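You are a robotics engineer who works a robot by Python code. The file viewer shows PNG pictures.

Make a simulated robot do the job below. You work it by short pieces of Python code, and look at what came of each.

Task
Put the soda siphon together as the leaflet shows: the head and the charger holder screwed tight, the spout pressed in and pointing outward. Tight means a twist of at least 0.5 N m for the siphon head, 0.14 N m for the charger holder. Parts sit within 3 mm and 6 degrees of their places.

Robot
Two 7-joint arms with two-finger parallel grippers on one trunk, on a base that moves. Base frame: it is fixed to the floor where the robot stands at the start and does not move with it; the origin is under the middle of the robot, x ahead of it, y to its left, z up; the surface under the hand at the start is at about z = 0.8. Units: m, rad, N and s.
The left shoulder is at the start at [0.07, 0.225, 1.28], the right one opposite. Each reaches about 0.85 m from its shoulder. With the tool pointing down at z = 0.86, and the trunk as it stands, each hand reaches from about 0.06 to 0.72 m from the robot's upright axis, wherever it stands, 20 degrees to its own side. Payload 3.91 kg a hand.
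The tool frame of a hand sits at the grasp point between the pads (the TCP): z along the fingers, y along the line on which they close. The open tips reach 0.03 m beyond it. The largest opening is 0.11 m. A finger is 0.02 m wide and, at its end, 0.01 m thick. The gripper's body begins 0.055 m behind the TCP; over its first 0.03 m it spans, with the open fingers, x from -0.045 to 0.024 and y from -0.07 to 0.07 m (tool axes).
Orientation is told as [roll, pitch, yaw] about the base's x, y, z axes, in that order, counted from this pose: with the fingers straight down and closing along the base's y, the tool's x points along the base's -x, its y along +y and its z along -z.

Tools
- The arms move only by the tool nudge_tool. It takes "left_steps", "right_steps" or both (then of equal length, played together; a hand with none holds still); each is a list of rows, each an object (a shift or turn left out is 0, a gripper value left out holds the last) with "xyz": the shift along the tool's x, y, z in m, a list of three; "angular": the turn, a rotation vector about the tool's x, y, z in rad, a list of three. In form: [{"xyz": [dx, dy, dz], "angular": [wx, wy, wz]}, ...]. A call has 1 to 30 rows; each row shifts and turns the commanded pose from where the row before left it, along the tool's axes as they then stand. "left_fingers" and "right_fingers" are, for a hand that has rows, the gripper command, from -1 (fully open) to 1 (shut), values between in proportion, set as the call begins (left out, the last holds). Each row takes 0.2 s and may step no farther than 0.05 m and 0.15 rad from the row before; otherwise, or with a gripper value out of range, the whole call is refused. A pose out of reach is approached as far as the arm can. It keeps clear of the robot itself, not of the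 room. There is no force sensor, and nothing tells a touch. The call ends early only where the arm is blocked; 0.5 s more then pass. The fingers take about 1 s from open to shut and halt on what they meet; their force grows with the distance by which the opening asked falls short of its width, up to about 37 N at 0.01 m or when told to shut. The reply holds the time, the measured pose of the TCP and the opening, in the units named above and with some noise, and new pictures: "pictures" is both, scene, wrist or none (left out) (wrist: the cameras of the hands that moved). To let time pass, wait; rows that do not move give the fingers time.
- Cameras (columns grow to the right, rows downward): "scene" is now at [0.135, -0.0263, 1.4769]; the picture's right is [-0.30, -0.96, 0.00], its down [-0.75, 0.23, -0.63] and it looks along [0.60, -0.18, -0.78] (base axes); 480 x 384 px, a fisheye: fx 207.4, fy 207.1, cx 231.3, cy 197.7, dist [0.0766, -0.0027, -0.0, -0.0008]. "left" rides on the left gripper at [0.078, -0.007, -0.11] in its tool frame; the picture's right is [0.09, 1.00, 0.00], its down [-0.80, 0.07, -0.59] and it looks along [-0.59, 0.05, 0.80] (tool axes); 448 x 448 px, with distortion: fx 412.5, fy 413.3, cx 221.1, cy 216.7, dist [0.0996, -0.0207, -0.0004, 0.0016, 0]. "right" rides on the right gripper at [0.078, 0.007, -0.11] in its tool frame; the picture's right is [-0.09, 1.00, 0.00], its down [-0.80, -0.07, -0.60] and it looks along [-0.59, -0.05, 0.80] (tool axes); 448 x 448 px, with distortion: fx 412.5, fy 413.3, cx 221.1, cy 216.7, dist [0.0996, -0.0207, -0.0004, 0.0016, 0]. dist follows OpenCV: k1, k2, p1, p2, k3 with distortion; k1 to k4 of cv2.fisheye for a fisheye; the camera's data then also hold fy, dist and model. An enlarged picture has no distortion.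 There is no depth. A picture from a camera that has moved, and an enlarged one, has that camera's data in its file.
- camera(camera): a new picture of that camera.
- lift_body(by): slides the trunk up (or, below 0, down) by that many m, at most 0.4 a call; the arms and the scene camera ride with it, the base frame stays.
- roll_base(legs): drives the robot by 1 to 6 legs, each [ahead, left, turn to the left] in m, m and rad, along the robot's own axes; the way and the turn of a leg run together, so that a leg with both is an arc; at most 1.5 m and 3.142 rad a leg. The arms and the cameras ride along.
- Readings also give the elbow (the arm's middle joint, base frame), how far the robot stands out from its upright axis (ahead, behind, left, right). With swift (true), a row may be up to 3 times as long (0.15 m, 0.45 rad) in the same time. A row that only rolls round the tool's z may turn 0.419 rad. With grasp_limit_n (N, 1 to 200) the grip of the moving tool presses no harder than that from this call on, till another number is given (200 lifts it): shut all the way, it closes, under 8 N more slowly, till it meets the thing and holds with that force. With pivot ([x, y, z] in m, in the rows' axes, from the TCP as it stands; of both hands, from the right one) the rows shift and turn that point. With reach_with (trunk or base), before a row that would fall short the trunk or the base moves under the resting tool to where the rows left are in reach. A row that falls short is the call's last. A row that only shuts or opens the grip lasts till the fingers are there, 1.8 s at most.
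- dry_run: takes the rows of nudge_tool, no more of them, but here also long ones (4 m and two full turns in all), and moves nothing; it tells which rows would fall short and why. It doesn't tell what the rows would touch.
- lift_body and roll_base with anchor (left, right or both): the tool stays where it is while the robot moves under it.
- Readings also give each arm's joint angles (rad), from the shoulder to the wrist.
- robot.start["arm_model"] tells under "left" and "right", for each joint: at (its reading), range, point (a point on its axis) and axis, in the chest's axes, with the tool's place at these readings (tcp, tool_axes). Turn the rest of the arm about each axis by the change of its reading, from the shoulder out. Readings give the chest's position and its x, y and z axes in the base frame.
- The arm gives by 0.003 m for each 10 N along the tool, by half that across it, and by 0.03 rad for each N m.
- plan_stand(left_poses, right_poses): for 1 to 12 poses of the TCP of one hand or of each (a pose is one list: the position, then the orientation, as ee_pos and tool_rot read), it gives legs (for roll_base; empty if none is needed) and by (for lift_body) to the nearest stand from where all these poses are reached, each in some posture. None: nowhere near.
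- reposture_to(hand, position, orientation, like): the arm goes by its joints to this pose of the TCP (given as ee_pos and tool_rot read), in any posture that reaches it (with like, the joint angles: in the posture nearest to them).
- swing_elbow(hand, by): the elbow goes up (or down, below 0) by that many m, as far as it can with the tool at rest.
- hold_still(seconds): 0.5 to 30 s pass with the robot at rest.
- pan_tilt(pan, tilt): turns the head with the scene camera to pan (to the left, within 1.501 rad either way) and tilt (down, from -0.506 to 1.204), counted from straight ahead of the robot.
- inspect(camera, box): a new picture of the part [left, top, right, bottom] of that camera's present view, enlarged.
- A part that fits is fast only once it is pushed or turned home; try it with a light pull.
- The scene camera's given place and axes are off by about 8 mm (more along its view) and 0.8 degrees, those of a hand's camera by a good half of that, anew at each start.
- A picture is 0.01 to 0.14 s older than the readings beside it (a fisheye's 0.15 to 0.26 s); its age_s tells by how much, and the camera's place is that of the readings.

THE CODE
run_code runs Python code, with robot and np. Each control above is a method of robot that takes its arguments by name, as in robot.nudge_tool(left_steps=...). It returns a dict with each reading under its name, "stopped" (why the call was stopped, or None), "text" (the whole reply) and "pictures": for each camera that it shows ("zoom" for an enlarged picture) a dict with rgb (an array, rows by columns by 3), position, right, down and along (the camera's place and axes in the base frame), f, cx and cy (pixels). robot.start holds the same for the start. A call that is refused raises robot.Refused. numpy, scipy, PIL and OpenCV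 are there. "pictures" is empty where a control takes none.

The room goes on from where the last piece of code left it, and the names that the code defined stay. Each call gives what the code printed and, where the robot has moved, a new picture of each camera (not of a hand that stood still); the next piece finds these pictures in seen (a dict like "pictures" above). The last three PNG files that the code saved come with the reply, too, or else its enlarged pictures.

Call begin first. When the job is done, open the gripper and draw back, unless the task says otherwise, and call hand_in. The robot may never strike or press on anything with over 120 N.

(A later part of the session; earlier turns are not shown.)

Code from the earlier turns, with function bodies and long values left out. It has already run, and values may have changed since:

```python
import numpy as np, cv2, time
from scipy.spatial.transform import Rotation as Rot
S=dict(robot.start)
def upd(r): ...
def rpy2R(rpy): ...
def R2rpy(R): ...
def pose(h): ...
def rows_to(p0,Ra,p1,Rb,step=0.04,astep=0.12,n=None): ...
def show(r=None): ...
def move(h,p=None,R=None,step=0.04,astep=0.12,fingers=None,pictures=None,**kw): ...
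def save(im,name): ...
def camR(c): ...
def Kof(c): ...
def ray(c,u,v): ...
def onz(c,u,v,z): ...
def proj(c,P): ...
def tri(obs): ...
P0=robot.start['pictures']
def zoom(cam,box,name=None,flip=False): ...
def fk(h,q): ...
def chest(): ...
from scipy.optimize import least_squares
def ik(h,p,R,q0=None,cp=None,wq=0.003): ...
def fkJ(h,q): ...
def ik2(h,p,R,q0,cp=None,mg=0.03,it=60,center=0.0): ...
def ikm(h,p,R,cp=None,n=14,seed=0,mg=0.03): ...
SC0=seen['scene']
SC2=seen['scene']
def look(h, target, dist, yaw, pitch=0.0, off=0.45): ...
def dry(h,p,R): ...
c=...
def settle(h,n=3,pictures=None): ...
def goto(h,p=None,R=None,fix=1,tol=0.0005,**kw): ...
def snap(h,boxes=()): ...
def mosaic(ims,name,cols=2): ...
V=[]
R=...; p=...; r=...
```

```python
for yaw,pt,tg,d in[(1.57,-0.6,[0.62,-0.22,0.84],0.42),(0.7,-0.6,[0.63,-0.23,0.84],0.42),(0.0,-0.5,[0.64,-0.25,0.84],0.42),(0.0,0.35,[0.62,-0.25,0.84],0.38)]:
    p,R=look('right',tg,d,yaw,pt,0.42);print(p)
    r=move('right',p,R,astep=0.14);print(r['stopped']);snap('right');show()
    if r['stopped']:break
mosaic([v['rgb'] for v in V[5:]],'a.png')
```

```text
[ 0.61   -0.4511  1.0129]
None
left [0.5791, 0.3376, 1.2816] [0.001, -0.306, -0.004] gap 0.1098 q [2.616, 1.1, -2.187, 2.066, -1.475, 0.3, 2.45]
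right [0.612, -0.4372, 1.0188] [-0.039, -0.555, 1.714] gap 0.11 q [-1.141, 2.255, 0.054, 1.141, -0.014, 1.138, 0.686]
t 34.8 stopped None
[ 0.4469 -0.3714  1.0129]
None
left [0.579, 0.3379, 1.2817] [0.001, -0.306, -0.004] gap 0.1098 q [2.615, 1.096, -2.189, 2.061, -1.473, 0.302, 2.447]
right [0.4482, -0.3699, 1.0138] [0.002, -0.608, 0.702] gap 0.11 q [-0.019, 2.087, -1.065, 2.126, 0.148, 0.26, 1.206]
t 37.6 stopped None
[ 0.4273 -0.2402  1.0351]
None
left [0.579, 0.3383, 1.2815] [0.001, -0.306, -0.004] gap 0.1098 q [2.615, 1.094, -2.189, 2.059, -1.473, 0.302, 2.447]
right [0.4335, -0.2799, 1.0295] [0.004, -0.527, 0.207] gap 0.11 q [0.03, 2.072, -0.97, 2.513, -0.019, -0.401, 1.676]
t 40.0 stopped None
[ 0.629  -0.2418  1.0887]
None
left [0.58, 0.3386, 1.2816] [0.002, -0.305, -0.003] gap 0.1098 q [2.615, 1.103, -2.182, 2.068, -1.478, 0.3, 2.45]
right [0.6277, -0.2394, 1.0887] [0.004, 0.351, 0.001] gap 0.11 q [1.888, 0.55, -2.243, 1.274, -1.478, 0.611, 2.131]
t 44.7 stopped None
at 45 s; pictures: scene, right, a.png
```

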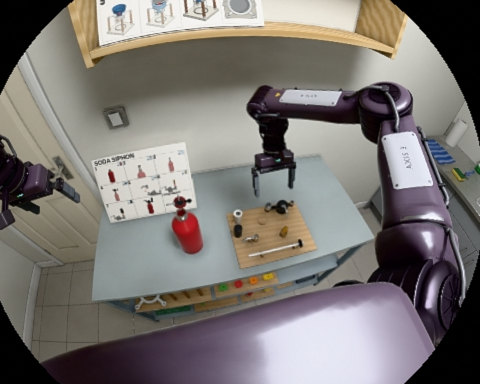

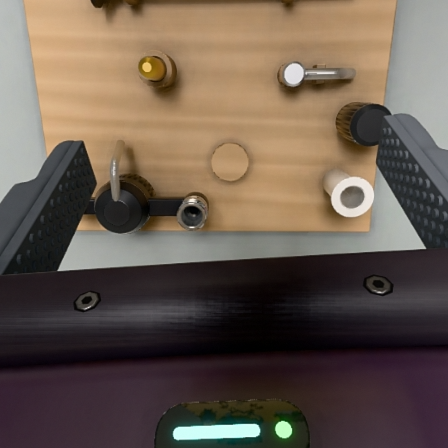

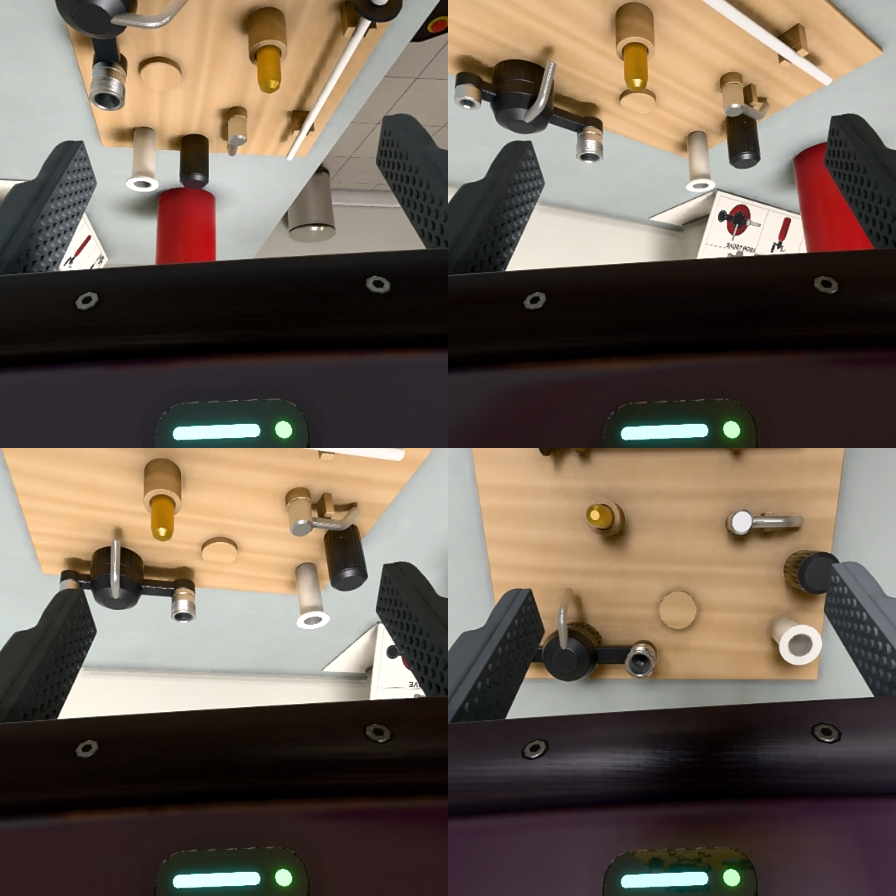

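```python
OBS={0:dict(ins=(346,225),disc=(241.5,178),cs=(212,237),ss=(107.5,228),tip=(371,35),sp=(302,120)),
1:dict(ins=(258,239),disc=(200,134),cs=(143,165),ss=(32,66),c1=(440,104),sp=(301,131)),
2:dict(ins=(158,230),disc=(179,107),cs=(124,95),tip=(318,209),ho=(215,232),c2=(123,220),c1=(339,223),sp=(257,174)),
3:dict(disc=(182,66),cs=(168,20),tip=(213,233),c2=(27,104),c1=(211,251),ho=(124,193),sp=(199,173)),
4:dict(ins=(66,35),disc=(214,36),tip=(125,198),sp=(161,140),ho=(74,108),c1=(102,211)),
5:dict(ins=(142,185),disc=(160,74),cs=(108,102),c2=(102,146),tip=(289,159)),
6:dict(ins=(253,186),cs=(142,157),ss=(17,104),c1=(434,48),tip=(383,82)),
7:dict(ins=(314,173),disc=(220,103),cs=(183,170)),
8:dict(ins=(352,197),disc=(230,162),cs=(192,214),sp=(293,74),c2=(370,232),ho=(374,125))}
CAL={'right':np.zeros(6),'left':np.zeros(6),'scene':np.zeros(6)}
def cor(c,x=None,h=None):
    # corrected camera: x = (shift, rotvec) in the camera's own axes
    if x is None:x=CAL[h or c['h']]
    R=camR(c);U,_,Vt=np.linalg.svd(R);R=U@Vt;R2=R@Rot.from_rotvec(x[3:]).as_matrix()
    d=dict(c);d['position']=np.array(c['position'])+R@x[:3];d['right'],d['down'],d['along']=R2.T;return d
names=sorted({k for o in OBS.values() for k in o})
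X0=np.array([tri([(V[i],*o[n]) for i,o in OBS.items() if n in o])[0] for n in names])
def res(x):
    out=[];X=x[6:].reshape(-1,3)
    for i,o in OBS.items():
        c=cor(V[i],x[:6]);out.append((proj(c,[X[names.index(n)] for n in o])-np.array(list(o.values()))).ravel())
    return np.r_[np.concatenate(out),x[:3]/0.005*0.5,x[3:6]/0.008*0.5]
x0=np.r_[np.zeros(6),X0.ravel()];print(np.sqrt(np.mean(res(x0)**2)))
s=least_squares(res,x0,loss='soft_l1',x_scale=0.001);print(np.sqrt(np.mean(s.fun**2)),s.x[:6]);print(s.fun.round(1))
PT={n:s.x[6:].reshape(-1,3)[i] for i,n in enumerate(names)};print(PT);CAL['right']=s.x[:6]
for v in V: print(v['tR'].T@(v['position']-v['tp']),v['tR'].T@v['along'],v['tR'].T@v['right'])
```

```text
3.3746165853774475
0.9363858555810004 [ 0.0001  0.0062 -0.0009 -0.004  -0.0132  0.0056]
[ 0.5 -0.4 -0.  -1.  -0.2 -0.5 -0.   1.5 -0.2 -1.7  0.2  0.3  0.7  0.4
  1.2 -1.1  0.2 -0.9 -0.5 -0.4  1.7 -2.6 -0.1 -0.3  0.1  1.  -1.   0.4
 -0.9  0.1  0.1  0.7  0.7  0.9 -0.5 -0.1 -1.6 -0.6  0.3 -0.2  0.1  0.5
  0.4  0.5 -0.4  0.8  0.3  4.4 -1.  -0.2 -0.7  0.7  0.7  1.1  0.7  0.1
 -0.3 -0.4  0.2 -0.2  0.1 -0.9  0.4 -3.3  0.8 -0.9 -0.3 -0.2 -0.  -0.1
 -0.4 -0.2 -0.5 -0.6 -0.1 -0.2 -0.4  0.2  0.9  1.2  1.4 -0.5  0.6  3.
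 -1.8  0.1 -0.6 -0.7 -0.6  0.7  1.2 -0.9 -0.   0.6 -0.5  0.3 -1.1  1.6
  0.3  0.3 -0.1  0.2 -0.7 -0.6  0.   0.6 -0.1 -0.3 -0.8  0.4]
{'c1': array([ 0.4909, -0.0885,  0.806 ]), 'c2': array([ 0.7486, -0.1093,  0.8048]), 'cs': array([ 0.6968, -0.2838,  0.871 ]), 'disc': array([ 0.6618, -0.2476,  0.8127]), 'ho': array([ 0.6341, -0.1233,  0.8567]), 'ins': array([ 0.6907, -0.1452,  0.8757]), 'sp': array([ 0.5874, -0.1862,  0.8442]), 'ss': array([ 0.6897, -0.3992,  0.8534]), 'tip': array([ 0.5217, -0.1301,  0.8344])}
[ 0.0791  0.0065 -0.1098] [-0.5919 -0.0519  0.8043] [-0.0893  0.9961 -0.0015]
[ 0.0785  0.0064 -0.1102] [-0.5917 -0.0537  0.8043] [-0.0897  0.996   0.0005]
[ 0.0776  0.0078 -0.1094] [-0.5923 -0.0527  0.804 ] [-0.0888  0.9961 -0.0003]
[ 0.0787  0.0073 -0.1094] [-0.5922 -0.055   0.8039] [-0.0899  0.9959  0.0019]
[ 0.0768  0.0056 -0.1106] [-0.5923 -0.0528  0.804 ] [-0.0898  0.9959 -0.0007]
[ 0.0778  0.0062 -0.1095] [-0.5919 -0.0536  0.8043] [-0.0908  0.9958 -0.0004]
[ 0.0785  0.0073 -0.1096] [-0.5913 -0.053   0.8047] [-0.0867  0.9962  0.002 ]
[ 0.078   0.0054 -0.1098] [-0.5923 -0.0527  0.804 ] [-0.0872  0.9962  0.0011]
[ 0.0792  0.0071 -0.1095] [-0.592  -0.0556  0.804 ] [-0.0891  0.996   0.0032]
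at 45 s; pictures: none, as the robot has not moved
```

```python
from scipy.ndimage import map_coordinates, gaussian_filter
def circ(C,r,n=36,a0=0,a1=2*np.pi):
    a=np.linspace(a0,a1,n,endpoint=False);return np.array(C)+r*np.c_[np.cos(a),np.sin(a),0*a]
def edges(img,uv,nrm,w=3.0,sig=0.7,thr=6,pol=0):
    im=gaussian_filter(img.astype(float),(sig,sig,0));ts=np.arange(-w-1,w+1.01,0.25);out=[];ok=[]
    for p,n in zip(uv,nrm):
        q=p+ts[:,None]*n
        if q.min()<1 or q[:,0].max()>img.shape[1]-2 or q[:,1].max()>img.shape[0]-2: out.append(p);ok.append(False);continue
        pr=np.array([map_coordinates(im[...,k],[q[:,1],q[:,0]],order=1) for k in range(3)]).T
        d=(pr[4:]-pr[:-4]);g=np.linalg.norm(d,axis=1)/1.73 if pol==0 else pol*d.mean(1)
        t=ts[2:-2];k=np.argmax(g)
        if g[k]<thr or k<2 or k>len(g)-3: out.append(p);ok.append(False);continue
        lo=k;hi=k
        while lo>0 and g[lo-1]>0.6*g[k]:lo-=1
        while hi<len(g)-1 and g[hi+1]>0.6*g[k]:hi+=1
        ww=g[lo:hi+1]-0.6*g[k];out.append(p+n*(t[lo:hi+1]@ww/ww.sum()));ok.append(True)
    return np.array(out),np.array(ok)
def normals(uv,closed=True):
    t=(np.roll(uv,-1,0)-np.roll(uv,1,0)) if closed else np.gradient(uv,axis=0)
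    t/=np.linalg.norm(t,axis=1)[:,None];return np.c_[t[:,1],-t[:,0]]
def crop(c,P,half=40,sc=5,curves=(),flip=False):
    u,v=proj(c,P)[0];M=np.array([[sc,0,-(u-half)*sc],[0,sc,-(v-half)*sc]],float)
    im=cv2.warpAffine(np.ascontiguousarray(c['rgb']),M,(2*half*sc,2*half*sc),flags=cv2.INTER_CUBIC)
    for cv_ in curves:
        for q in proj(c,cv_):
            q=M@np.r_[q,1];cv2.circle(im,(int(round(q[0])),int(round(q[1]))),1,(0,255,0),-1)
    return im[::-1,::-1] if flip else im
mosaic([crop(cor(v),PT['ins'],30,5,[circ(PT['ins'],0.0163,24),circ(PT['ins'],0.0093,24)]) for v in V],'a.png',3)
mosaic([crop(cor(v),PT['cs'],30,5,[circ(PT['cs'],0.012,24),circ(PT['cs'],0.008,24)]) for v in V],'b.png',3)
```

```text
at 45 s; pictures: a.png, b.png
```

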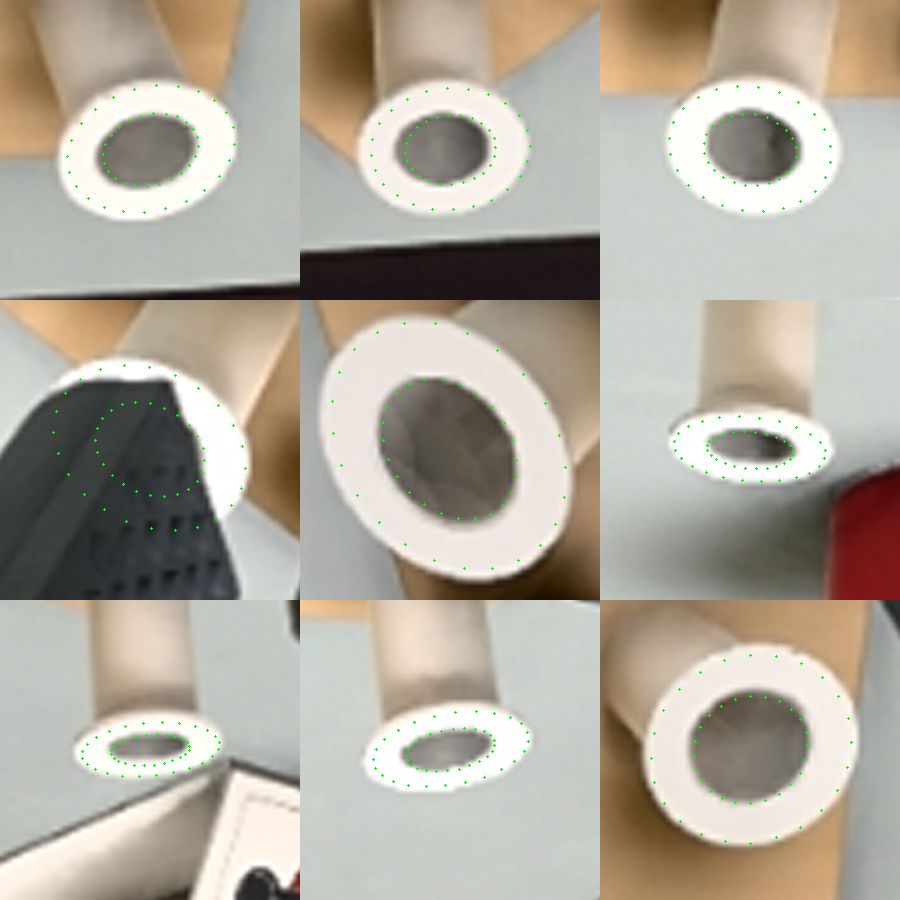

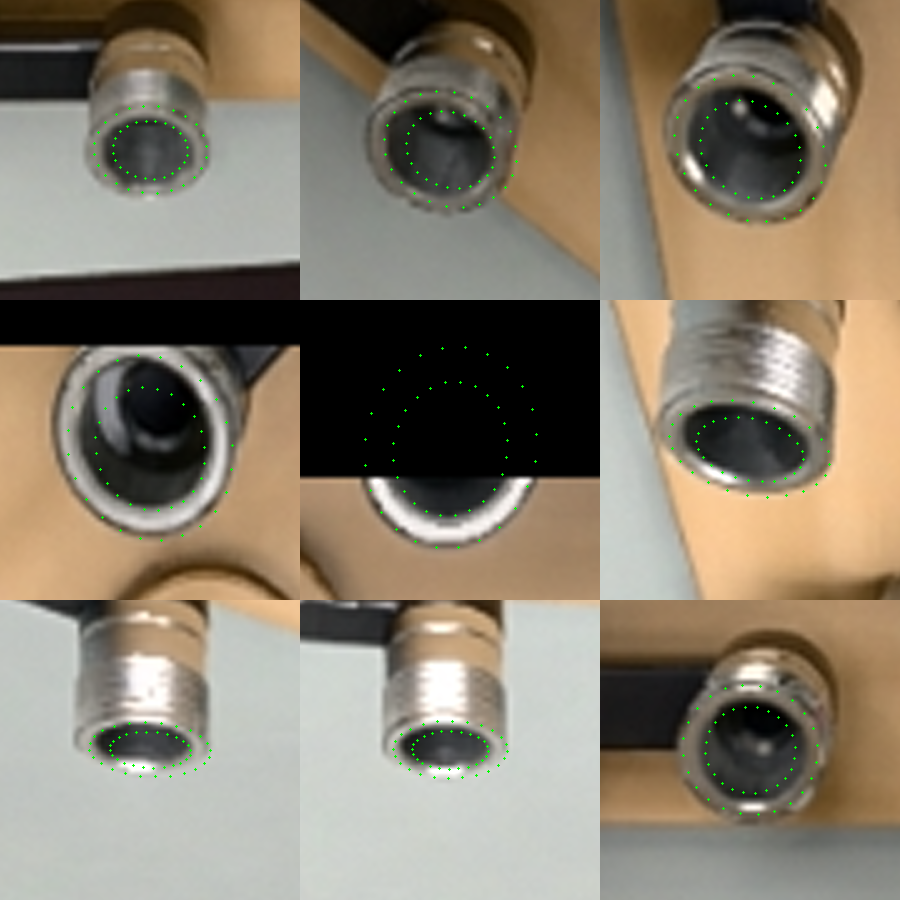

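```python
def fitc(c,C,r,pol=1,w=2.5,n=36,thr=8):
    # image-space shift + scale of a predicted circle; returns measured pixel of centre
    for it in range(3):
        uv=proj(c,circ(C,r,n));u0=proj(c,C)[0]
        if it==0: sh=np.zeros(2);dr=0
        nr=normals(uv);nr*=np.sign(((uv-u0)*nr).sum(1))[:,None]
        e,ok=edges(c['rgb'],uv+sh+dr*nr,nr,w if it==0 else min(w,2),pol=pol,thr=thr)
        if ok.sum()<n*0.4:return None
        d=((e-uv)*nr).sum(1)[ok];A=np.c_[nr[ok],np.ones(ok.sum())]
        s=least_squares(lambda x:A@x-d,np.zeros(3),loss='cauchy',f_scale=0.3);sh=s.x[:2];dr=s.x[2]
    scale=np.mean(np.linalg.norm(uv-u0,axis=1))/r
    return u0+sh,r+dr/scale,np.median(np.abs(s.fun)),ok.sum()
OB2={i:{} for i in range(9)}
for i,v in enumerate(V):
    c=cor(v)
    for n,rr in(('ins',0.0097),('cs',0.009)):
        if n in OBS[i]:
            f=fitc(c,PT[n],rr);print(i,n,f)
            if f is not None:OB2[i][n]=f[0]
# board edges
c3=PT['c1']+np.array([-0.026,-0.325,0]);c4=PT['c2']+np.array([-0.026,-0.325,0])
def drawl(c,segs,name=None):
    im=cv2.resize(c['rgb'],None,fx=1,fy=1)
    for a,b in segs:
        for q in proj(c,np.linspace(a,b,20)):
            if np.abs(q).max()<2000:cv2.circle(im,(int(q[0]),int(q[1])),1,(0,255,0),-1)
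    return im
print(onz(cor(V[8]),57,231,0.805),onz(cor(V[0]),92,227,0.805),onz(cor(V[4]),388,198,0.805))
```

```text
0 ins (array([345.5589, 224.9547]), np.float64(0.009628722531896828), np.float64(0.08202559528110226), np.int64(36))
0 cs (array([211.0604, 236.8916]), np.float64(0.009485115721007426), np.float64(0.1587585892145542), np.int64(35))
1 ins (array([256.9512, 239.1772]), np.float64(0.009546244527080876), np.float64(0.06370364797035027), np.int64(36))
1 cs (array([140.7531, 163.8669]), np.float64(0.009650027848202432), np.float64(0.15469925168290233), np.int64(36))
2 ins (array([158.6292, 230.3232]), np.float64(0.009464468760491025), np.float64(0.04850127307643748), np.int64(36))
2 cs (array([122.7968,  93.7612]), np.float64(0.009533696432375423), np.float64(0.11656489601937953), np.int64(36))
3 cs (array([167.3008,  17.5881]), np.float64(0.009810689071268723), np.float64(0.0897507694740558), np.int64(31))
4 ins (array([66.2051, 35.491 ]), np.float64(0.009718279363143763), np.float64(0.04125998338801812), np.int64(36))
5 ins (array([141.9522, 183.9644]), np.float64(0.008989842983087979), np.float64(0.06337257652507311), np.int64(36))
5 cs (array([106.7375, 100.0479]), np.float64(0.009301102909366988), np.float64(0.2173983731024729), np.int64(33))
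6 ins (array([252.161 , 185.4543]), np.float64(0.00893171796286862), np.float64(0.11163888369063873), np.int64(36))
6 cs (array([141.2336, 157.0981]), np.float64(0.009305166258225368), np.float64(0.1021345250657576), np.int64(36))
7 ins (array([312.4424, 172.2699]), np.float64(0.009193178757903141), np.float64(0.07926746632558807), np.int64(36))
7 cs (array([183.0863, 168.7201]), np.float64(0.009408551743006291), np.float64(0.1139382075689139), np.int64(36))
8 ins (array([351.7842, 196.7419]), np.float64(0.009749071687386437), np.float64(0.07402495469442003), np.int64(36))
8 cs (array([191.2784, 215.5934]), np.float64(0.009583161917780683), np.float64(0.16330579552076174), np.int64(36))
[ 0.7213 -0.4383  0.805 ] [ 0.7202 -0.4384  0.805 ] [ 0.4601 -0.4158  0.805 ]
at 45 s; pictures: none, as the robot has not moved
```

```python
def rect(b):
    c,s_=np.cos(b[3]),np.sin(b[3]);ex=np.array([c,s_,0]);ey=np.array([-s_,c,0]);C=np.array(b[:3])
    return [C+sx*b[4]*ex+sy*b[5]*ey for sx,sy in[(-1,1),(1,1),(1,-1),(-1,-1)]]
B0=np.array([0.606,-0.263,0.805,-0.083,0.13,0.165])
def board_obs(c,b):
    K=rect(b);out=[]
    for k in range(4):
        a,bb=K[k],K[(k+1)%4];mid=(a+bb)/2;o=mid-b[:3];o/=np.linalg.norm(o)
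        if (c['position']-mid)@o>0.01:continue
        P=np.linspace(a,bb,30)[1:-1];X=(P-c['position'])@camR(c)
        g=(X[:,2]>0.05)&(np.abs(X[:,:2]/X[:,2:]).max(1)<0.6);P=P[g]
        if len(P)<3:continue
        uv=proj(c,P);nr=normals(uv,False);nr*=np.sign(((proj(c,P+0.002*o)-uv)*nr).sum(1))[:,None]
        e,ok=edges(c['rgb'],uv,nr,4)
        for p,n_,o_ in zip(e,nr,ok):
            if not o_:continue
            i1=c['rgb'][int(round(p[1]-3*n_[1])),int(round(p[0]-3*n_[0]))].astype(int) if 4<p.min() and p.max()<443 else None
            if i1 is None:continue
            i2=c['rgb'][int(round(p[1]+3*n_[1])),int(round(p[0]+3*n_[0]))].astype(int)
            if i1[0]-i1[2]>50 and i1[0]>160 and abs(i2[0]-i2[2])<18 and 130<i2[1]<235: out.append((k,p))
    return out
BO={i:board_obs(cor(v),B0) for i,v in enumerate(V)};print({i:len(b) for i,b in BO.items()})
def normc(c,uv):
    uv=np.array(uv,float).reshape(-1,1,2);K=Kof(c);m=c.get('model')
    if m=='fisheye':x=cv2.fisheye.undistortPoints(uv,K,np.array(c['dist'],float))[:,0]
    elif m=='radial':x=cv2.undistortPoints(uv,K,np.array(c['dist'],float))[:,0]
    else:x=(uv[:,0]-K[:2,2])/[K[0,0],K[1,1]]
    d=np.c_[x,np.ones(len(x))];return d/np.linalg.norm(d,axis=1)[:,None]
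MP=np.mean([v['tR'].T@(v['position']-v['tp']) for v in V],0);MR=Rot.from_matrix([v['tR'].T@camR(v) for v in V]).mean().as_matrix()
def from_tool(v):
    d=dict(v);d['position']=v['tp']+v['tR']@MP;d['right'],d['down'],d['along']=(v['tR']@MR).T;return d
def res2(x,src):
    out=[];K=rect(x[12:18])
    for i,v in enumerate(V[:9]):
        c=cor(src(v),x[:6])
        for n,uv in OB2[i].items(): out.append(2*(proj(c,x[6:9] if n=='ins' else x[9:12])[0]-uv))
        if BO[i]:
            d=normc(c,[p for k,p in BO[i]])@camR(c).T
            N=[np.cross(K[k]-c['position'],K[(k+1)%4]-c['position']) for k in range(4)];N=[n/np.linalg.norm(n) for n in N]
            out.append(0.5*412*np.array([d[j]@N[k] for j,(k,p) in enumerate(BO[i])]))
    return np.r_[np.concatenate(out),x[:3]/0.005*0.3,x[3:6]/0.008*0.3]
for src in(from_tool,lambda v:v):
    s=least_squares(res2,np.r_[CAL['right'],PT['ins'],PT['cs'],B0],loss='soft_l1',f_scale=0.5,x_scale=0.001,args=(src,))
    print(np.sqrt(np.mean(s.fun**2)),np.median(np.abs(s.fun)),s.x)
CAL['right']=s.x[:6];PT['ins']=s.x[6:9];PT['cs']=s.x[9:12];B0=s.x[12:18]
for i,v in enumerate(V):print(i,[(n,(proj(cor(v),PT[n])[0]-uv).round(2)) for n,uv in OB2[i].items()])
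```

```text
{0: 42, 1: 35, 2: 49, 3: 42, 4: 41, 5: 48, 6: 27, 7: 40, 8: 33}
0.4338117338558468 0.24707678294925017 [-0.0038  0.006  -0.0036 -0.008   0.0002 -0.0079  0.6904 -0.1436  0.8765
  0.6995 -0.283   0.8712  0.6065 -0.2629  0.8088 -0.0698  0.1291  0.1642]
0.39623865413904463 0.15331820260318266 [-0.0024  0.004   0.0022 -0.0088 -0.005   0.0002  0.6888 -0.1459  0.8762
  0.6974 -0.2835  0.8704  0.6053 -0.2627  0.8097 -0.0803  0.1269  0.1615]
0 [('ins', array([-0.03, -0.55])), ('cs', array([-0.22, -0.11]))]
1 [('ins', array([ 1.62, -0.37])), ('cs', array([ 1.15, -0.01]))]
2 [('ins', array([-0.44,  0.34])), ('cs', array([-1.25,  0.04]))]
3 [('cs', array([0.46, 0.37]))]
4 [('ins', array([ 0.79, -0.15]))]
5 [('ins', array([-0.29,  0.3 ])), ('cs', array([-0.98, -0.01]))]
6 [('ins', array([0.07, 0.35])), ('cs', array([0.17, 0.03]))]
7 [('ins', array([ 0.48, -0.11])), ('cs', array([ 0.15, -0.29]))]
8 [('ins', array([-0.15,  0.07])), ('cs', array([-0.85,  0.77]))]
at 45 s; pictures: none, as the robot has not moved
```

```python
def grip(h,v,n=6,**kw):
    r=upd(robot.nudge_tool(**{h+'_steps':[{}]*n,h+'_fingers':v},**kw));return S[h+'_finger_gap']
def gapcmd(g): return float(np.clip(1-2*g/0.11,-1,1))
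def T2W(c,P): return c['tp']+np.atleast_2d(P)@c['tR'].T
FP=[]
for g in(0.11,0.06,0.02,0.0):
    print(grip('right',gapcmd(g)));c=snap('right');V.pop();c['gap']=S['right_finger_gap'];FP.append(c)
grip('right',-1)
ims=[]
for c in FP:
    cc=cor(c);g=c['gap']/2
    im=cv2.resize(c['rgb'][80:280],None,fx=2,fy=2,interpolation=cv2.INTER_CUBIC)
    for q in proj(cc,T2W(c,[[sx*0.01,sy*g,0.03] for sx in(-1,1) for sy in(-1,1)]+[[0,0,0]])):
        cv2.circle(im,(int(q[0]*2+0.5),int((q[1]-80)*2+0.5)),2,(0,255,0),-1)
    ims.append(im)
mosaic(ims[:2],'a.png',1);mosaic(ims[2:],'b.png',1)
```

```text
0.11
0.0595
0.0206
0.0001
at 57 s; pictures: scene, a.png, b.png
```

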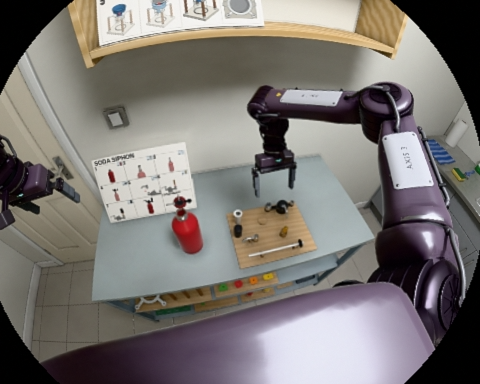

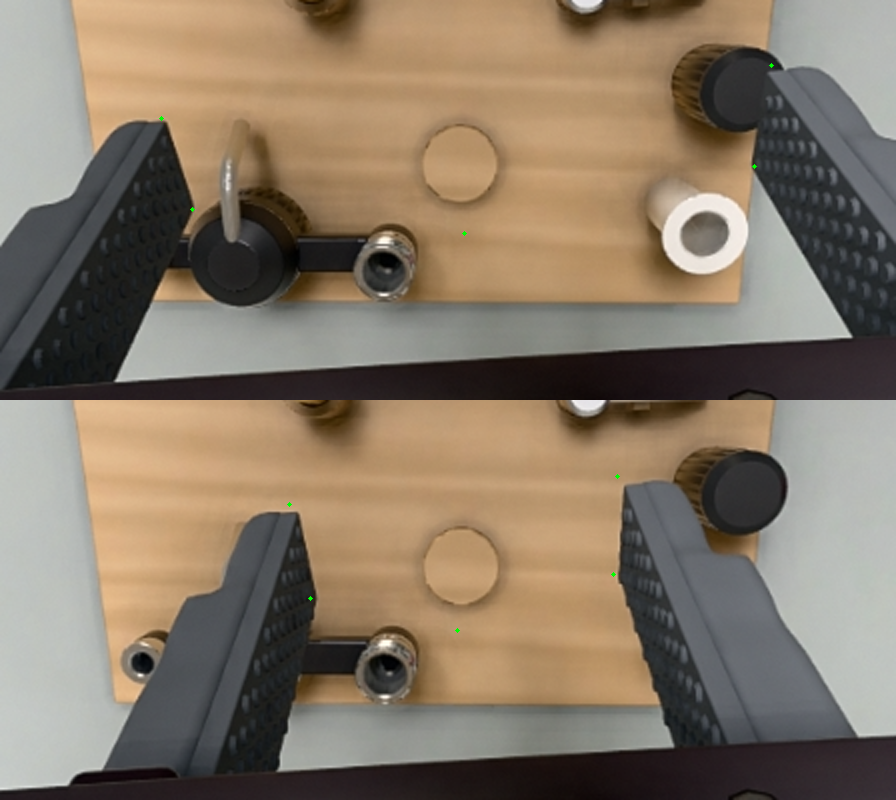

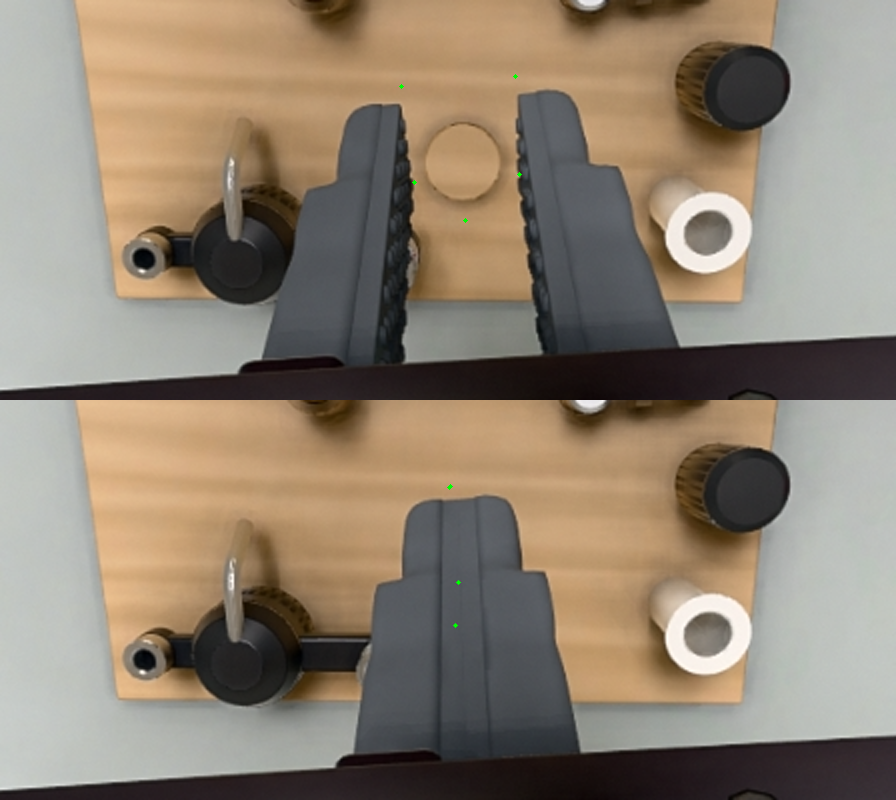

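```python
for c in [V[8]]+FP:
    cc=cor(c);f=fitc(cc,PT['ins'],0.0097,w=5)
    print(f[0].round(2),'cam',onz(cc,*f[0],PT['ins'][2]),'tool',onz(cor(from_tool(c)),*f[0],PT['ins'][2]),c['position'],c['tp'],R2rpy(c['tR']),c['along'],c['right'])
```

```text
[351.79 196.74] cam [ 0.6888 -0.1458  0.8762] tool [ 0.6898 -0.1455  0.8762] [ 0.591  -0.2328  1.2188] [ 0.6277 -0.2394  1.0887] [0.004 0.351 0.001] [ 0.2794 -0.0521 -0.9587] [ 0.0829  0.9961 -0.0299]
[351.84 196.58] cam [ 0.6888 -0.1459  0.8762] tool [ 0.6898 -0.1454  0.8762] [ 0.5912 -0.2329  1.2188] [ 0.6278 -0.2394  1.0887] [0.004 0.351 0.001] [ 0.2794 -0.0521 -0.9587] [ 0.0831  0.9961 -0.0299]
Traceback (most recent call last):
  File "code21", line 4, in <module>
    print(f[0].round(2),'cam',onz(cc,*f[0],PT['ins'][2]),'tool',onz(cor(from_tool(c)),*f[0],PT['ins'][2]),c['position'],c['tp'],R2rpy(c['tR']),c['along'],c['right'])
          ~^^^
TypeError: 'NoneType' object is not subscriptable
at 57 s; pictures: none, as the robot has not moved
```

```python
for c in [V[8]]+FP:
    cc=cor(c)
    for n in('ins','cs'):
        f=fitc(cc,PT[n],0.0097,w=5)
        if f is None or f[3]<33:continue
        print(n,f[0].round(2),'cam',onz(cc,*f[0],PT[n][2]),'tool',onz(cor(from_tool(c)),*f[0],PT[n][2]))
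    print('    ',c['position'],c['tp'],R2rpy(c['tR']),c['along'],c['right'])
```

```text
ins [351.79 196.74] cam [ 0.6888 -0.1458  0.8762] tool [ 0.6898 -0.1455  0.8762]
cs [191.29 215.61] cam [ 0.6968 -0.2827  0.8704] tool [ 0.6977 -0.2824  0.8704]
     [ 0.591  -0.2328  1.2188] [ 0.6277 -0.2394  1.0887] [0.004 0.351 0.001] [ 0.2794 -0.0521 -0.9587] [ 0.0829  0.9961 -0.0299]
ins [351.84 196.58] cam [ 0.6888 -0.1459  0.8762] tool [ 0.6898 -0.1454  0.8762]
cs [191.4  215.53] cam [ 0.6969 -0.2827  0.8704] tool [ 0.6977 -0.2822  0.8704]
     [ 0.5912 -0.2329  1.2188] [ 0.6278 -0.2394  1.0887] [0.004 0.351 0.001] [ 0.2794 -0.0521 -0.9587] [ 0.0831  0.9961 -0.0299]
cs [192.06 216.79] cam [ 0.6977 -0.2812  0.8704] tool [ 0.6981 -0.2825  0.8704]
     [ 0.5916 -0.2322  1.2185] [ 0.6272 -0.2397  1.0888] [0.002 0.352 0.001] [ 0.2777 -0.0514 -0.9593] [ 0.0831  0.9961 -0.0294]
ins [353.52 196.  ] cam [ 0.6915 -0.1463  0.8762] tool [ 0.69   -0.1462  0.8762]
     [ 0.5922 -0.2334  1.2172] [ 0.6274 -0.2399  1.0884] [-0.003  0.346 -0.002] [ 0.2862 -0.0549 -0.9566] [ 0.0832  0.996  -0.0323]
ins [353.4 196.8] cam [ 0.6915 -0.1463  0.8762] tool [ 0.6903 -0.148   0.8762]
     [ 0.5917 -0.2333  1.2177] [ 0.6276 -0.2415  1.088 ] [-0.003  0.348 -0.002] [ 0.2852 -0.0552 -0.9569] [ 0.0831  0.996  -0.0327]
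at 57 s; pictures: none, as the robot has not moved
```

```python
FO=[(0.11,1,-1,166,122),(0.11,-1,-1,192,206),(0.11,1,1,768,73),(0.11,-1,1,753,165),(0.0595,1,-1,298,113),(0.0595,-1,-1,316,197),(0.0595,1,1,624,87),(0.0595,-1,1,618,170),(0.0206,1,-1,401,105),(0.0206,1,1,518,95),(0,1,1,459,99)]
NOM={'right':(np.array([0.078,0.007,-0.11]),MR)}
def mount(h,x): 
    p,R=NOM[h];return p+x[:3],R@Rot.from_rotvec(x[3:6]).as_matrix()
def best_tool(v):
    # tool pose: mean of the hand reading and the one implied by the picture's own pose
    p,R=NOM[v['h']];Rc=Rot.from_matrix(camR(v)@R.T);Rm=Rot.concatenate([Rc,Rot.from_matrix(v['tR'])]).mean().as_matrix()
    return 0.5*(v['tp']+v['position']-Rm@p),Rm
def camat(v,tp,tR,x=None):
    p,R=mount(v['h'],MC[v['h']] if x is None else x);d=dict(v);d['position']=tp+tR@p;d['right'],d['down'],d['along']=(tR@R).T;return d
BT=[best_tool(v) for v in V[:9]]
BOn={i:normc(V[i],[p for k,p in BO[i]]) for i in range(9)}
def res3(x,wf=1):
    out=[];K=rect(x[12:18]);fg=x[18:21];E=x[21:].reshape(-1,6)
    for i,v in enumerate(V[:9]):
        c=camat(v,BT[i][0]+E[i,:3],Rot.from_rotvec(E[i,3:]).as_matrix()@BT[i][1],x[:6])
        for n,uv in OB2[i].items(): out.append((proj(c,x[6:9] if n=='ins' else x[9:12])[0]-uv)/0.2)
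        d=BOn[i]@camR(c).T
        N=[np.cross(K[k]-c['position'],K[(k+1)%4]-c['position']) for k in range(4)];N=np.array([n/np.linalg.norm(n) for n in N])
        out.append(412*(d*N[[k for k,p in BO[i]]]).sum(1)/0.6)
    c=camat(V[0],np.zeros(3),np.eye(3),x[:6])
    fr=(proj(c,[[sx*fg[0],sy*(g/2+fg[1]),fg[2]] for g,sx,sy,_,_ in FO])-np.array([[X/2-0.25,Y/2+79.75] for *_,X,Y in FO])).ravel()/0.7
    return np.r_[np.concatenate(out),wf*fr,(fg-[0.01,0,0.03])/0.001,(E/([0.0005]*3+[0.002]*3)).ravel(),x[:3]/0.004,x[3:6]/0.006]
for wf in(0,1):
    s=least_squares(res3,np.r_[np.zeros(6),PT['ins'],PT['cs'],B0,0.01,0,0.03,np.zeros(54)],loss='soft_l1',f_scale=2,x_scale=0.001,args=(wf,))
    cov=np.linalg.inv(s.jac.T@s.jac)
    print(np.sqrt(np.mean(s.fun**2)),s.x[:21],'\n sd',np.sqrt(np.diag(cov))[:12]);print(s.x[21:].reshape(-1,6).std(0))
MC={'right':s.x[:6]};PT['ins']=s.x[6:9];PT['cs']=s.x[9:12];B0=s.x[12:18];print(s.fun[-85:-63].round(1))
E=s.x[21:].reshape(-1,6)
for i,v in enumerate(V[:9]): v['cam']=camat(v,BT[i][0]+E[i,:3],Rot.from_rotvec(E[i,3:]).as_matrix()@BT[i][1])
```

```text
0.32173900614653717 [-0.0027 -0.0031 -0.0025 -0.0098 -0.0036 -0.0019  0.6897 -0.145   0.8759
  0.6982 -0.2835  0.8702  0.6058 -0.2628  0.809  -0.0767  0.128   0.1628
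  0.01    0.      0.03  ] 
 sd [0.0015 0.0006 0.0032 0.0014 0.002  0.0021 0.0009 0.0011 0.0009 0.0009
 0.0005 0.0008]
[0.0002 0.0002 0.0003 0.0005 0.0011 0.0008]
0.37672785787193047 [-0.0019 -0.0034 -0.0029 -0.0102 -0.0028 -0.0026  0.6899 -0.1446  0.8754
  0.6985 -0.2835  0.8696  0.6058 -0.2629  0.8083 -0.0756  0.1284  0.1633
  0.0092  0.0004  0.0292] 
 sd [0.0004 0.0002 0.0011 0.0013 0.0013 0.0014 0.0004 0.0005 0.0008 0.0004
 0.0003 0.0007]
[0.0002 0.0002 0.0003 0.0006 0.0011 0.0008]
[-0.9  0.2  0.1 -0.5 -0.1 -0.4 -0.2 -1.5  0.2 -0.2  0.2 -0.3 -0.4 -0.8
  0.6  2.7  0.3 -0.1 -1.2  0.2  1.2  0.7]
at 57 s; pictures: none, as the robot has not moved
```

```python
def snap(h,boxes=(),keep=True):
    settle(h,2)
    c=robot.camera(camera=h)['pictures'][h];c['tp'],c['tR']=pose(h);c['h']=h
    if h in MC:
        c['bt']=best_tool(c);c['cam']=camat(c,*c['bt'])
    if keep:V.append(c)
    return c
def zm(c,P,half=40,name=None,flip=False):
    # enlarged picture about point P, with calibrated camera data (the arm must not have moved since c)
    u,v=proj(c['cam'],P)[0];W=c['rgb'].shape[1];H=c['rgb'].shape[0]
    u=np.clip(u,half,W-half);v=np.clip(v,half,H-half)
    z=zoom(c['h'],[u-half,v-half,u+half,v+half],name,flip)
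    Rrel=camR(c).T@camR(z);z['raw']=dict(z);z['position']=c['cam']['position'];z['right'],z['down'],z['along']=(camR(c['cam'])@Rrel).T;z['h']=c['h']
    return z
def move(h,p=None,R=None,step=0.04,astep=0.12,fingers=None,pictures=None,**kw):
    p0,Ra=pose(h)
    if p is None:p=p0
    if R is None:R=Ra
    rows=rows_to(p0,Ra,np.array(p,float),R,step,astep)
    for i in range(0,len(rows),30):
        a={h+'_steps':rows[i:i+30]}
        if fingers is not None:a[h+'_fingers']=fingers
        if pictures:a['pictures']=pictures
        r=upd(robot.nudge_tool(**a,**kw))
        if r['stopped']: print('STOPPED',r['stopped']);break
    p1,R1=pose(h);r['err']=np.linalg.norm(p1-p);r['aerr']=Rot.from_matrix(R1.T@R).magnitude()
    if r['err']>0.006 or r['aerr']>0.03: print('SHORT',p1-p,r['aerr'],[l for l in r['text'].split('\n') if 'short' in l or 'row' in l or 'limit' in l])
    return r
def reach(h,p,R,q0=None):
    q,e,el=ik2(h,p,R,S[h+'_joint angles'] if q0 is None else q0,it=150,mg=0.01);return round(e,4),q.round(2)
print(tri([(SC0,160,173),(SC2,180,202),(P0['left'],214,243)]))
NK=np.array([0.685,0.067,1.0])
for yaw,pt,d in[(1.5,-0.3,0.32),(0.8,-0.3,0.32),(0.2,-0.3,0.32),(1.2,-0.7,0.36)]:
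    p,R=look('right',NK,d,yaw,pt,0.42);print(p,reach('right',p,R))
```

```text
(array([0.757 , 0.07  , 0.9276]), [0.0043, 0.02, 0.0179])
[ 0.6719 -0.0361  1.1583] (np.float64(0.0001), array([ 2.02,  0.47, -2.09,  1.54, -0.97,  0.53,  1.24]))
[ 0.6085 -0.0034  1.1583] (np.float64(0.0), array([ 2.02,  0.52, -1.95,  1.9 , -1.05,  0.16,  2.18]))
[0.5821 0.0521 1.1583] (np.float64(0.0), array([ 2.  ,  0.25, -1.85,  1.87, -1.24,  0.05,  2.99]))
[ 0.6081 -0.1104  1.1228] (np.float64(0.0), array([ 1.93,  1.14, -2.12,  2.02, -0.63,  0.25,  1.32]))
at 57 s; pictures: none, as the robot has not moved
```

```python
p,R=look('right',NK,0.40,1.2,-0.6,0.42);print(p)
r=move('right',p,R);show();c=snap('right');b1=c
print(tri([(c['cam'],*proj(c['cam'],NK)[0]),(SC2,180,202)]))
save(cv2.resize(c['rgb'],None,fx=2,fy=2,interpolation=cv2.INTER_CUBIC),'a.png')
```

```text
[ 0.599  -0.1293  1.1624]
left [0.5803, 0.3383, 1.2816] [0.002, -0.305, -0.003] gap 0.1098 q [2.613, 1.1, -2.182, 2.063, -1.478, 0.302, 2.449]
right [0.598, -0.1283, 1.16] [-0.01, -0.601, 1.204] gap 0.11 q [2.101, 1.154, -2.126, 2.07, -0.817, 0.304, 1.374]
t 60.0 stopped None
(array([0.6885, 0.0536, 1.0182]), [0.013, 0.013])
at 61 s; pictures: scene, right, a.png
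```

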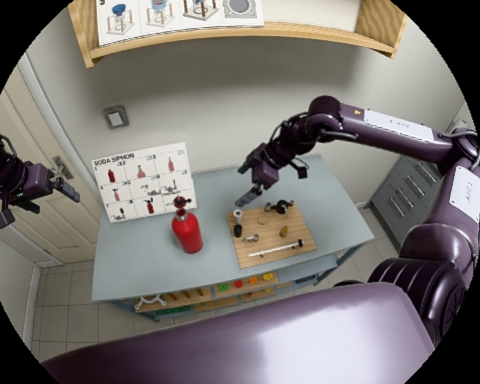

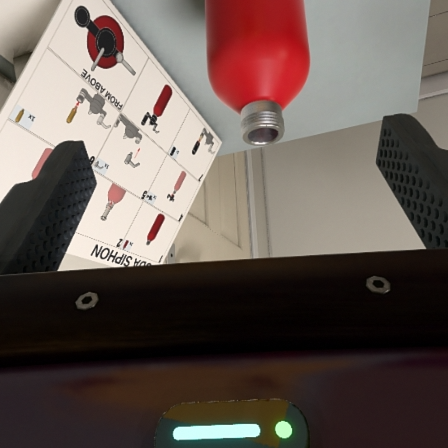

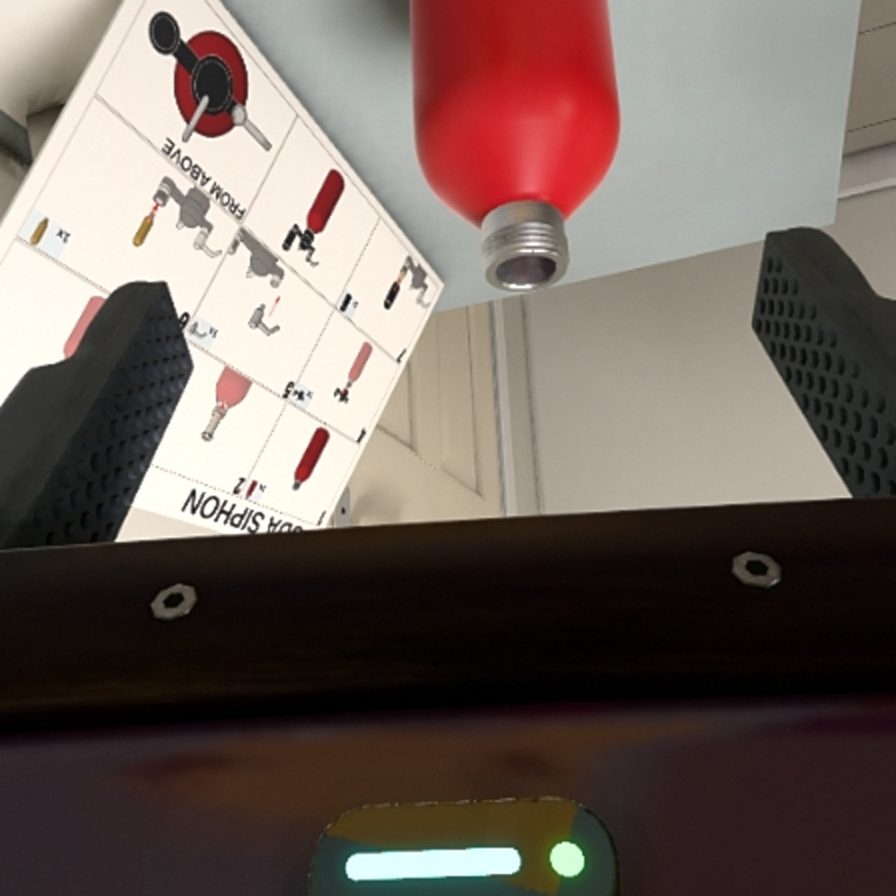

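```python
NK,e=tri([(b1['cam'],263,134.5),(SC2,180,202),(SC0,160,173),(P0['left'],214,243)]);print(NK,e)
BV=[b1];ims=[]
for yaw,pt,d in[(1.7,-0.15,0.29),(0.9,-0.1,0.28),(0.25,-0.25,0.29)]:
    p,R=look('right',NK,d,yaw,pt,0.42);print(p,reach('right',p,R))
    r=move('right',p,R);c=snap('right');BV.append(c);c['zn']=zm(c,NK,50);ims+=[c['rgb'],c['zn']['rgb']]
    if r['err']>0.006:break
mosaic(ims[0::2]+ims[1::2],'a.png',3);show()
```

```text
[0.6554 0.0597 1.0336] [0.0089, 0.0294, 0.0131, 0.0115]
[ 0.6589 -0.0032  1.1805] (np.float64(0.0001), array([ 2.12,  0.26, -2.14,  1.47, -1.05,  0.64,  1.13]))
[0.6207 0.0228 1.1748] (np.float64(0.0), array([ 2.05,  0.27, -1.96,  1.62, -1.19,  0.41,  2.04]))
[0.5795 0.045  1.1735] (np.float64(0.0), array([ 2.02,  0.29, -1.82,  1.86, -1.27,  0.14,  2.9 ]))
left [0.5797, 0.3379, 1.281] [0.001, -0.305, -0.003] gap 0.1098 q [2.615, 1.1, -2.182, 2.066, -1.478, 0.302, 2.45]
right [0.5805, 0.0444, 1.1743] [0.003, -0.252, 0.25] gap 0.11 q [2.037, 0.283, -1.831, 1.88, -1.255, 0.138, 2.923]
t 68.9 stopped None
at 69 s; pictures: scene, right, a.png
```

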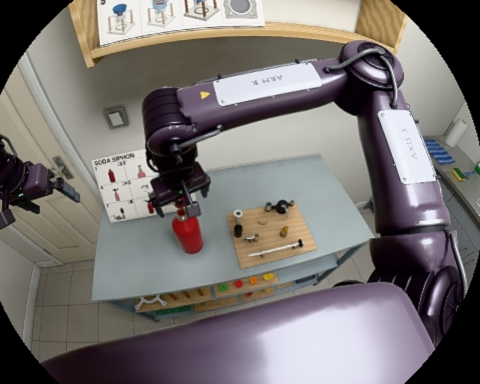

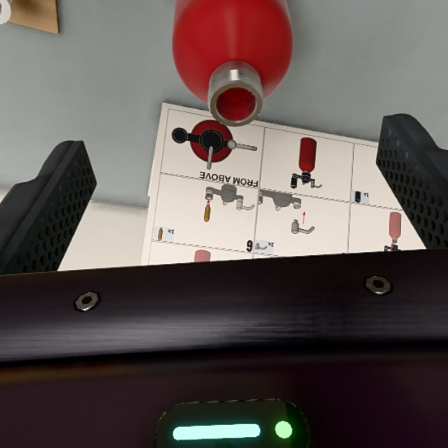

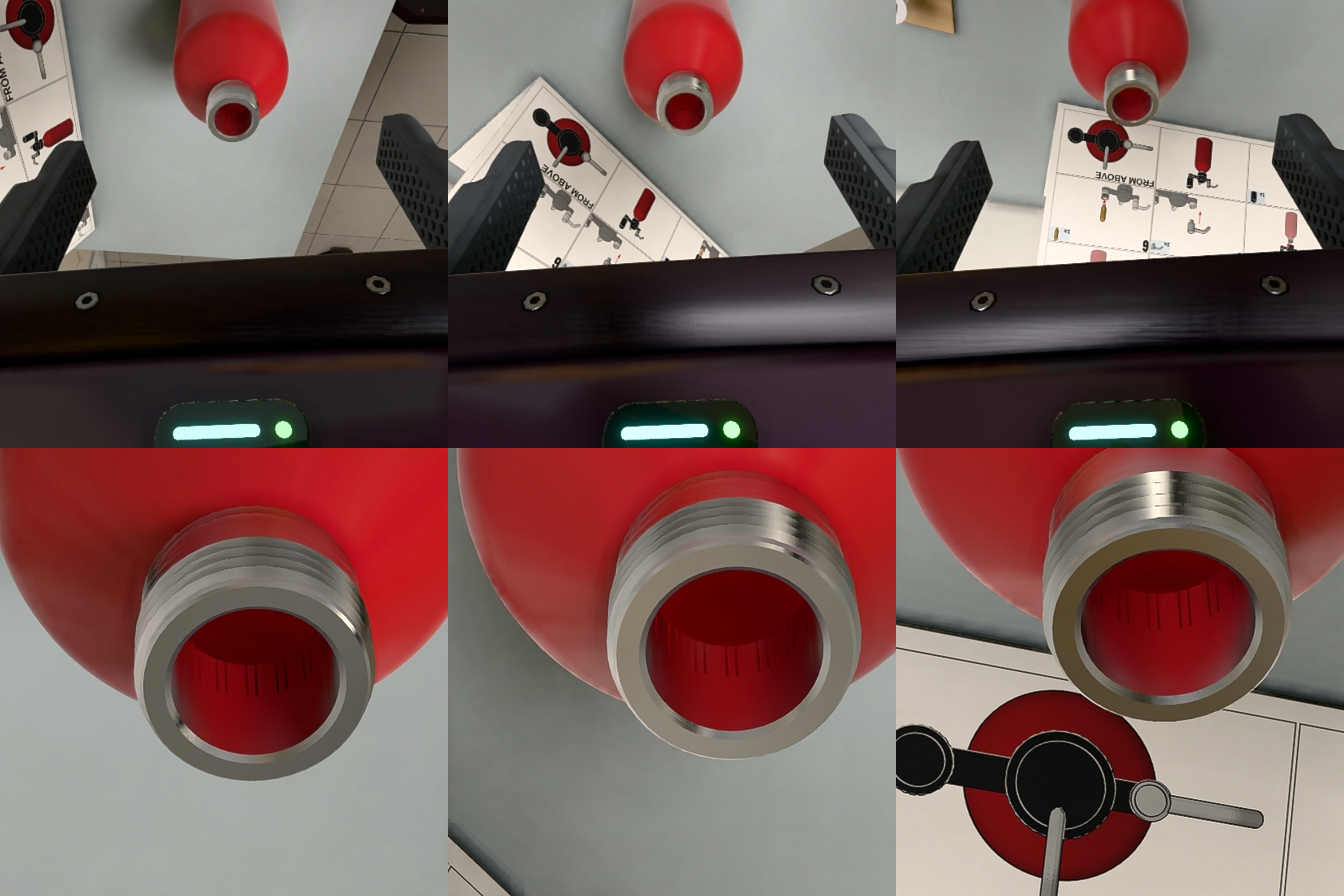

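```python
def fit3(cams,C,r,w=6,pol=0,n=60,thr=5,fixz=False,iters=3,sig=0.8):
    C=np.array(C,float)
    for it in range(iters):
        ob=[]
        for c in cams:
            uv=proj(c,circ(C,r,n));nr=normals(uv);nr*=np.sign(((uv-proj(c,C)[0])*nr).sum(1))[:,None]
            e,ok=edges(c['rgb'],uv,nr,max(2,w/(1+it)),pol=pol,thr=thr,sig=sig);ob.append((e,nr,ok))
        def f(x):
            Cc=np.r_[x[:2],C[2] if fixz else x[2]]
            return np.concatenate([((proj(c,circ(Cc,x[3],n))-e)*nr).sum(1)[ok] for c,(e,nr,ok) in zip(cams,ob)])
        s=least_squares(f,np.r_[C,r],loss='cauchy',f_scale=1.5,x_scale=0.001);C=np.r_[s.x[:2],C[2] if fixz else s.x[2]];r=s.x[3]
    return C,r,np.median(np.abs(s.fun))
def ov(c,curves,col=(0,255,0)):
    im=np.ascontiguousarray(c['rgb']).copy()
    for cu in curves:
        for q in proj(c,cu):
            if np.abs(q).max()<3000:cv2.circle(im,(int(round(q[0])),int(round(q[1]))),1,col,-1)
    return im
Z=[c['zn'] for c in BV[1:]]
NK,e=tri([(Z[0],257,237),(Z[1],287.5,205.5),(Z[2],272.5,178),(b1['cam'],263,134.5)]);print(NK,e)
def rad(c,C,uv): 
    p=onz(c,*uv,C[2]);return np.linalg.norm(p-C)
print(rad(Z[1],NK,(191,205)),rad(Z[1],NK,(384,205)),'inner',rad(Z[1],NK,(201,205)),rad(Z[1],NK,(374,205)),'outer',rad(Z[1],NK,(160,190)),rad(Z[1],NK,(412,190)))
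mosaic([ov(z,[circ(NK,0.0145),circ(NK,0.018)]) for z in Z],'a.png',3)
```

```text
[0.6496 0.0664 1.0269] [0.0001, 0.0006, 0.001, 0.0007]
0.013966521840225083 0.015122515590844963 inner 0.012460286413776172 0.013614997056059387 outer 0.01878220905916684 0.019347563975023744
at 69 s; pictures: a.png
```

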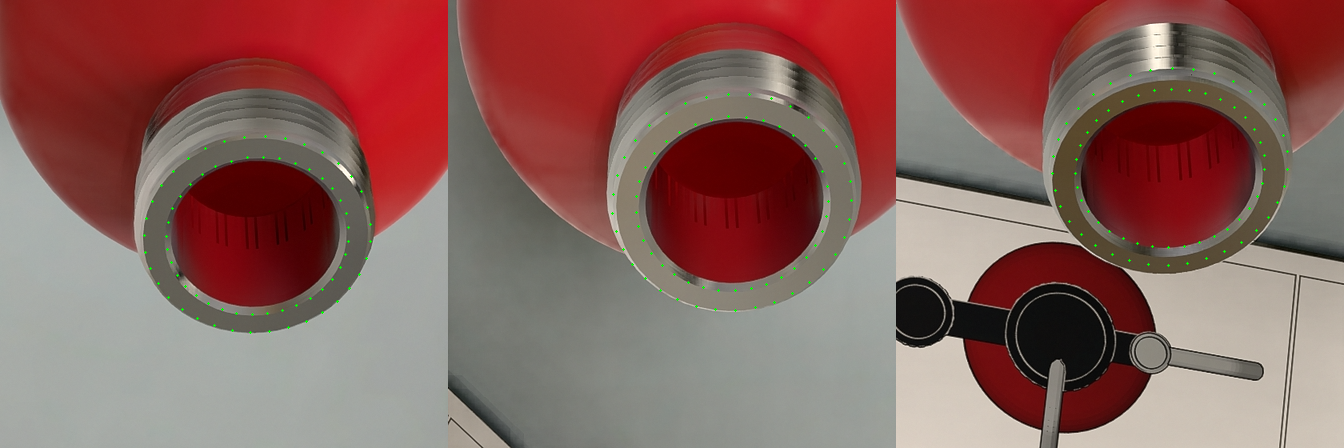

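```python
def sil(c,A,u,v):
    # closest approach of pixel ray to vertical axis through A: (radius, height)
    o,d=ray(c,u,v);w=(np.array(A)-o)[:2];t=w@d[:2]/(d[:2]@d[:2]);P=o+t*d
    return round(float(np.cross(np.r_[d[:2],0]/np.linalg.norm(d[:2]),np.r_[-w,0])[2]),4),round(float(P[2]),4)
c=b1['cam'];im=c['rgb'].astype(int);red=(im[...,0]-im[...,1]>45)&(im[...,1]<90)
for v in range(2,112,8):
    xs=np.where(red[v,180:340])[0]+180
    if len(xs):print(v,sil(c,NK,xs.min()-0.5,v),sil(c,NK,xs.max()+0.5,v))
c=V[5]['cam'];im=c['rgb'].astype(int);red=(im[...,0]-im[...,1]>35)&(im[...,1]<90)
for v in range(195,258,15):
    xs=np.where(red[v,130:250])[0]+130
    if len(xs):print(v,sil(c,NK,xs.min()-0.5,v),sil(c,NK,xs.max()+0.5,v))
HD=(PT['cs']*0.05+PT['ss']*0.066)/0.116
mosaic([crop(V[i]['cam'],[HD[0],HD[1],0.85],75,3,flip=True) for i in(0,1,6,7,8,5)],'a.png',3)
```

```text
2 (-0.0465, 0.8804) (0.0451, 0.8968)
10 (-0.0467, 0.8899) (0.0453, 0.9059)
18 (-0.046, 0.8991) (0.0454, 0.915)
26 (-0.0463, 0.9084) (0.0455, 0.9239)
34 (-0.0456, 0.9175) (0.0457, 0.9327)
42 (-0.0459, 0.9266) (0.0458, 0.9415)
50 (-0.0461, 0.9355) (0.0468, 0.9505)
58 (-0.0464, 0.9444) (0.046, 0.9587)
66 (-0.0467, 0.9532) (0.0453, 0.9668)
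74 (-0.046, 0.9618) (0.0428, 0.9743)
82 (-0.0435, 0.9703) (0.0395, 0.9815)
90 (-0.041, 0.9786) (0.0346, 0.9882)
98 (-0.034, 0.9869) (0.0279, 0.9945)
106 (-0.0262, 0.9953) (0.0211, 1.0011)
195 (-0.0444, 0.7967) (0.0428, 0.7941)
210 (-0.048, 0.8235) (0.046, 0.821)
225 (-0.0453, 0.849) (0.0459, 0.8471)
240 (-0.0457, 0.874) (0.0458, 0.8724)
255 (-0.0445, 0.8982) (0.0457, 0.8971)
at 69 s; pictures: a.png
```

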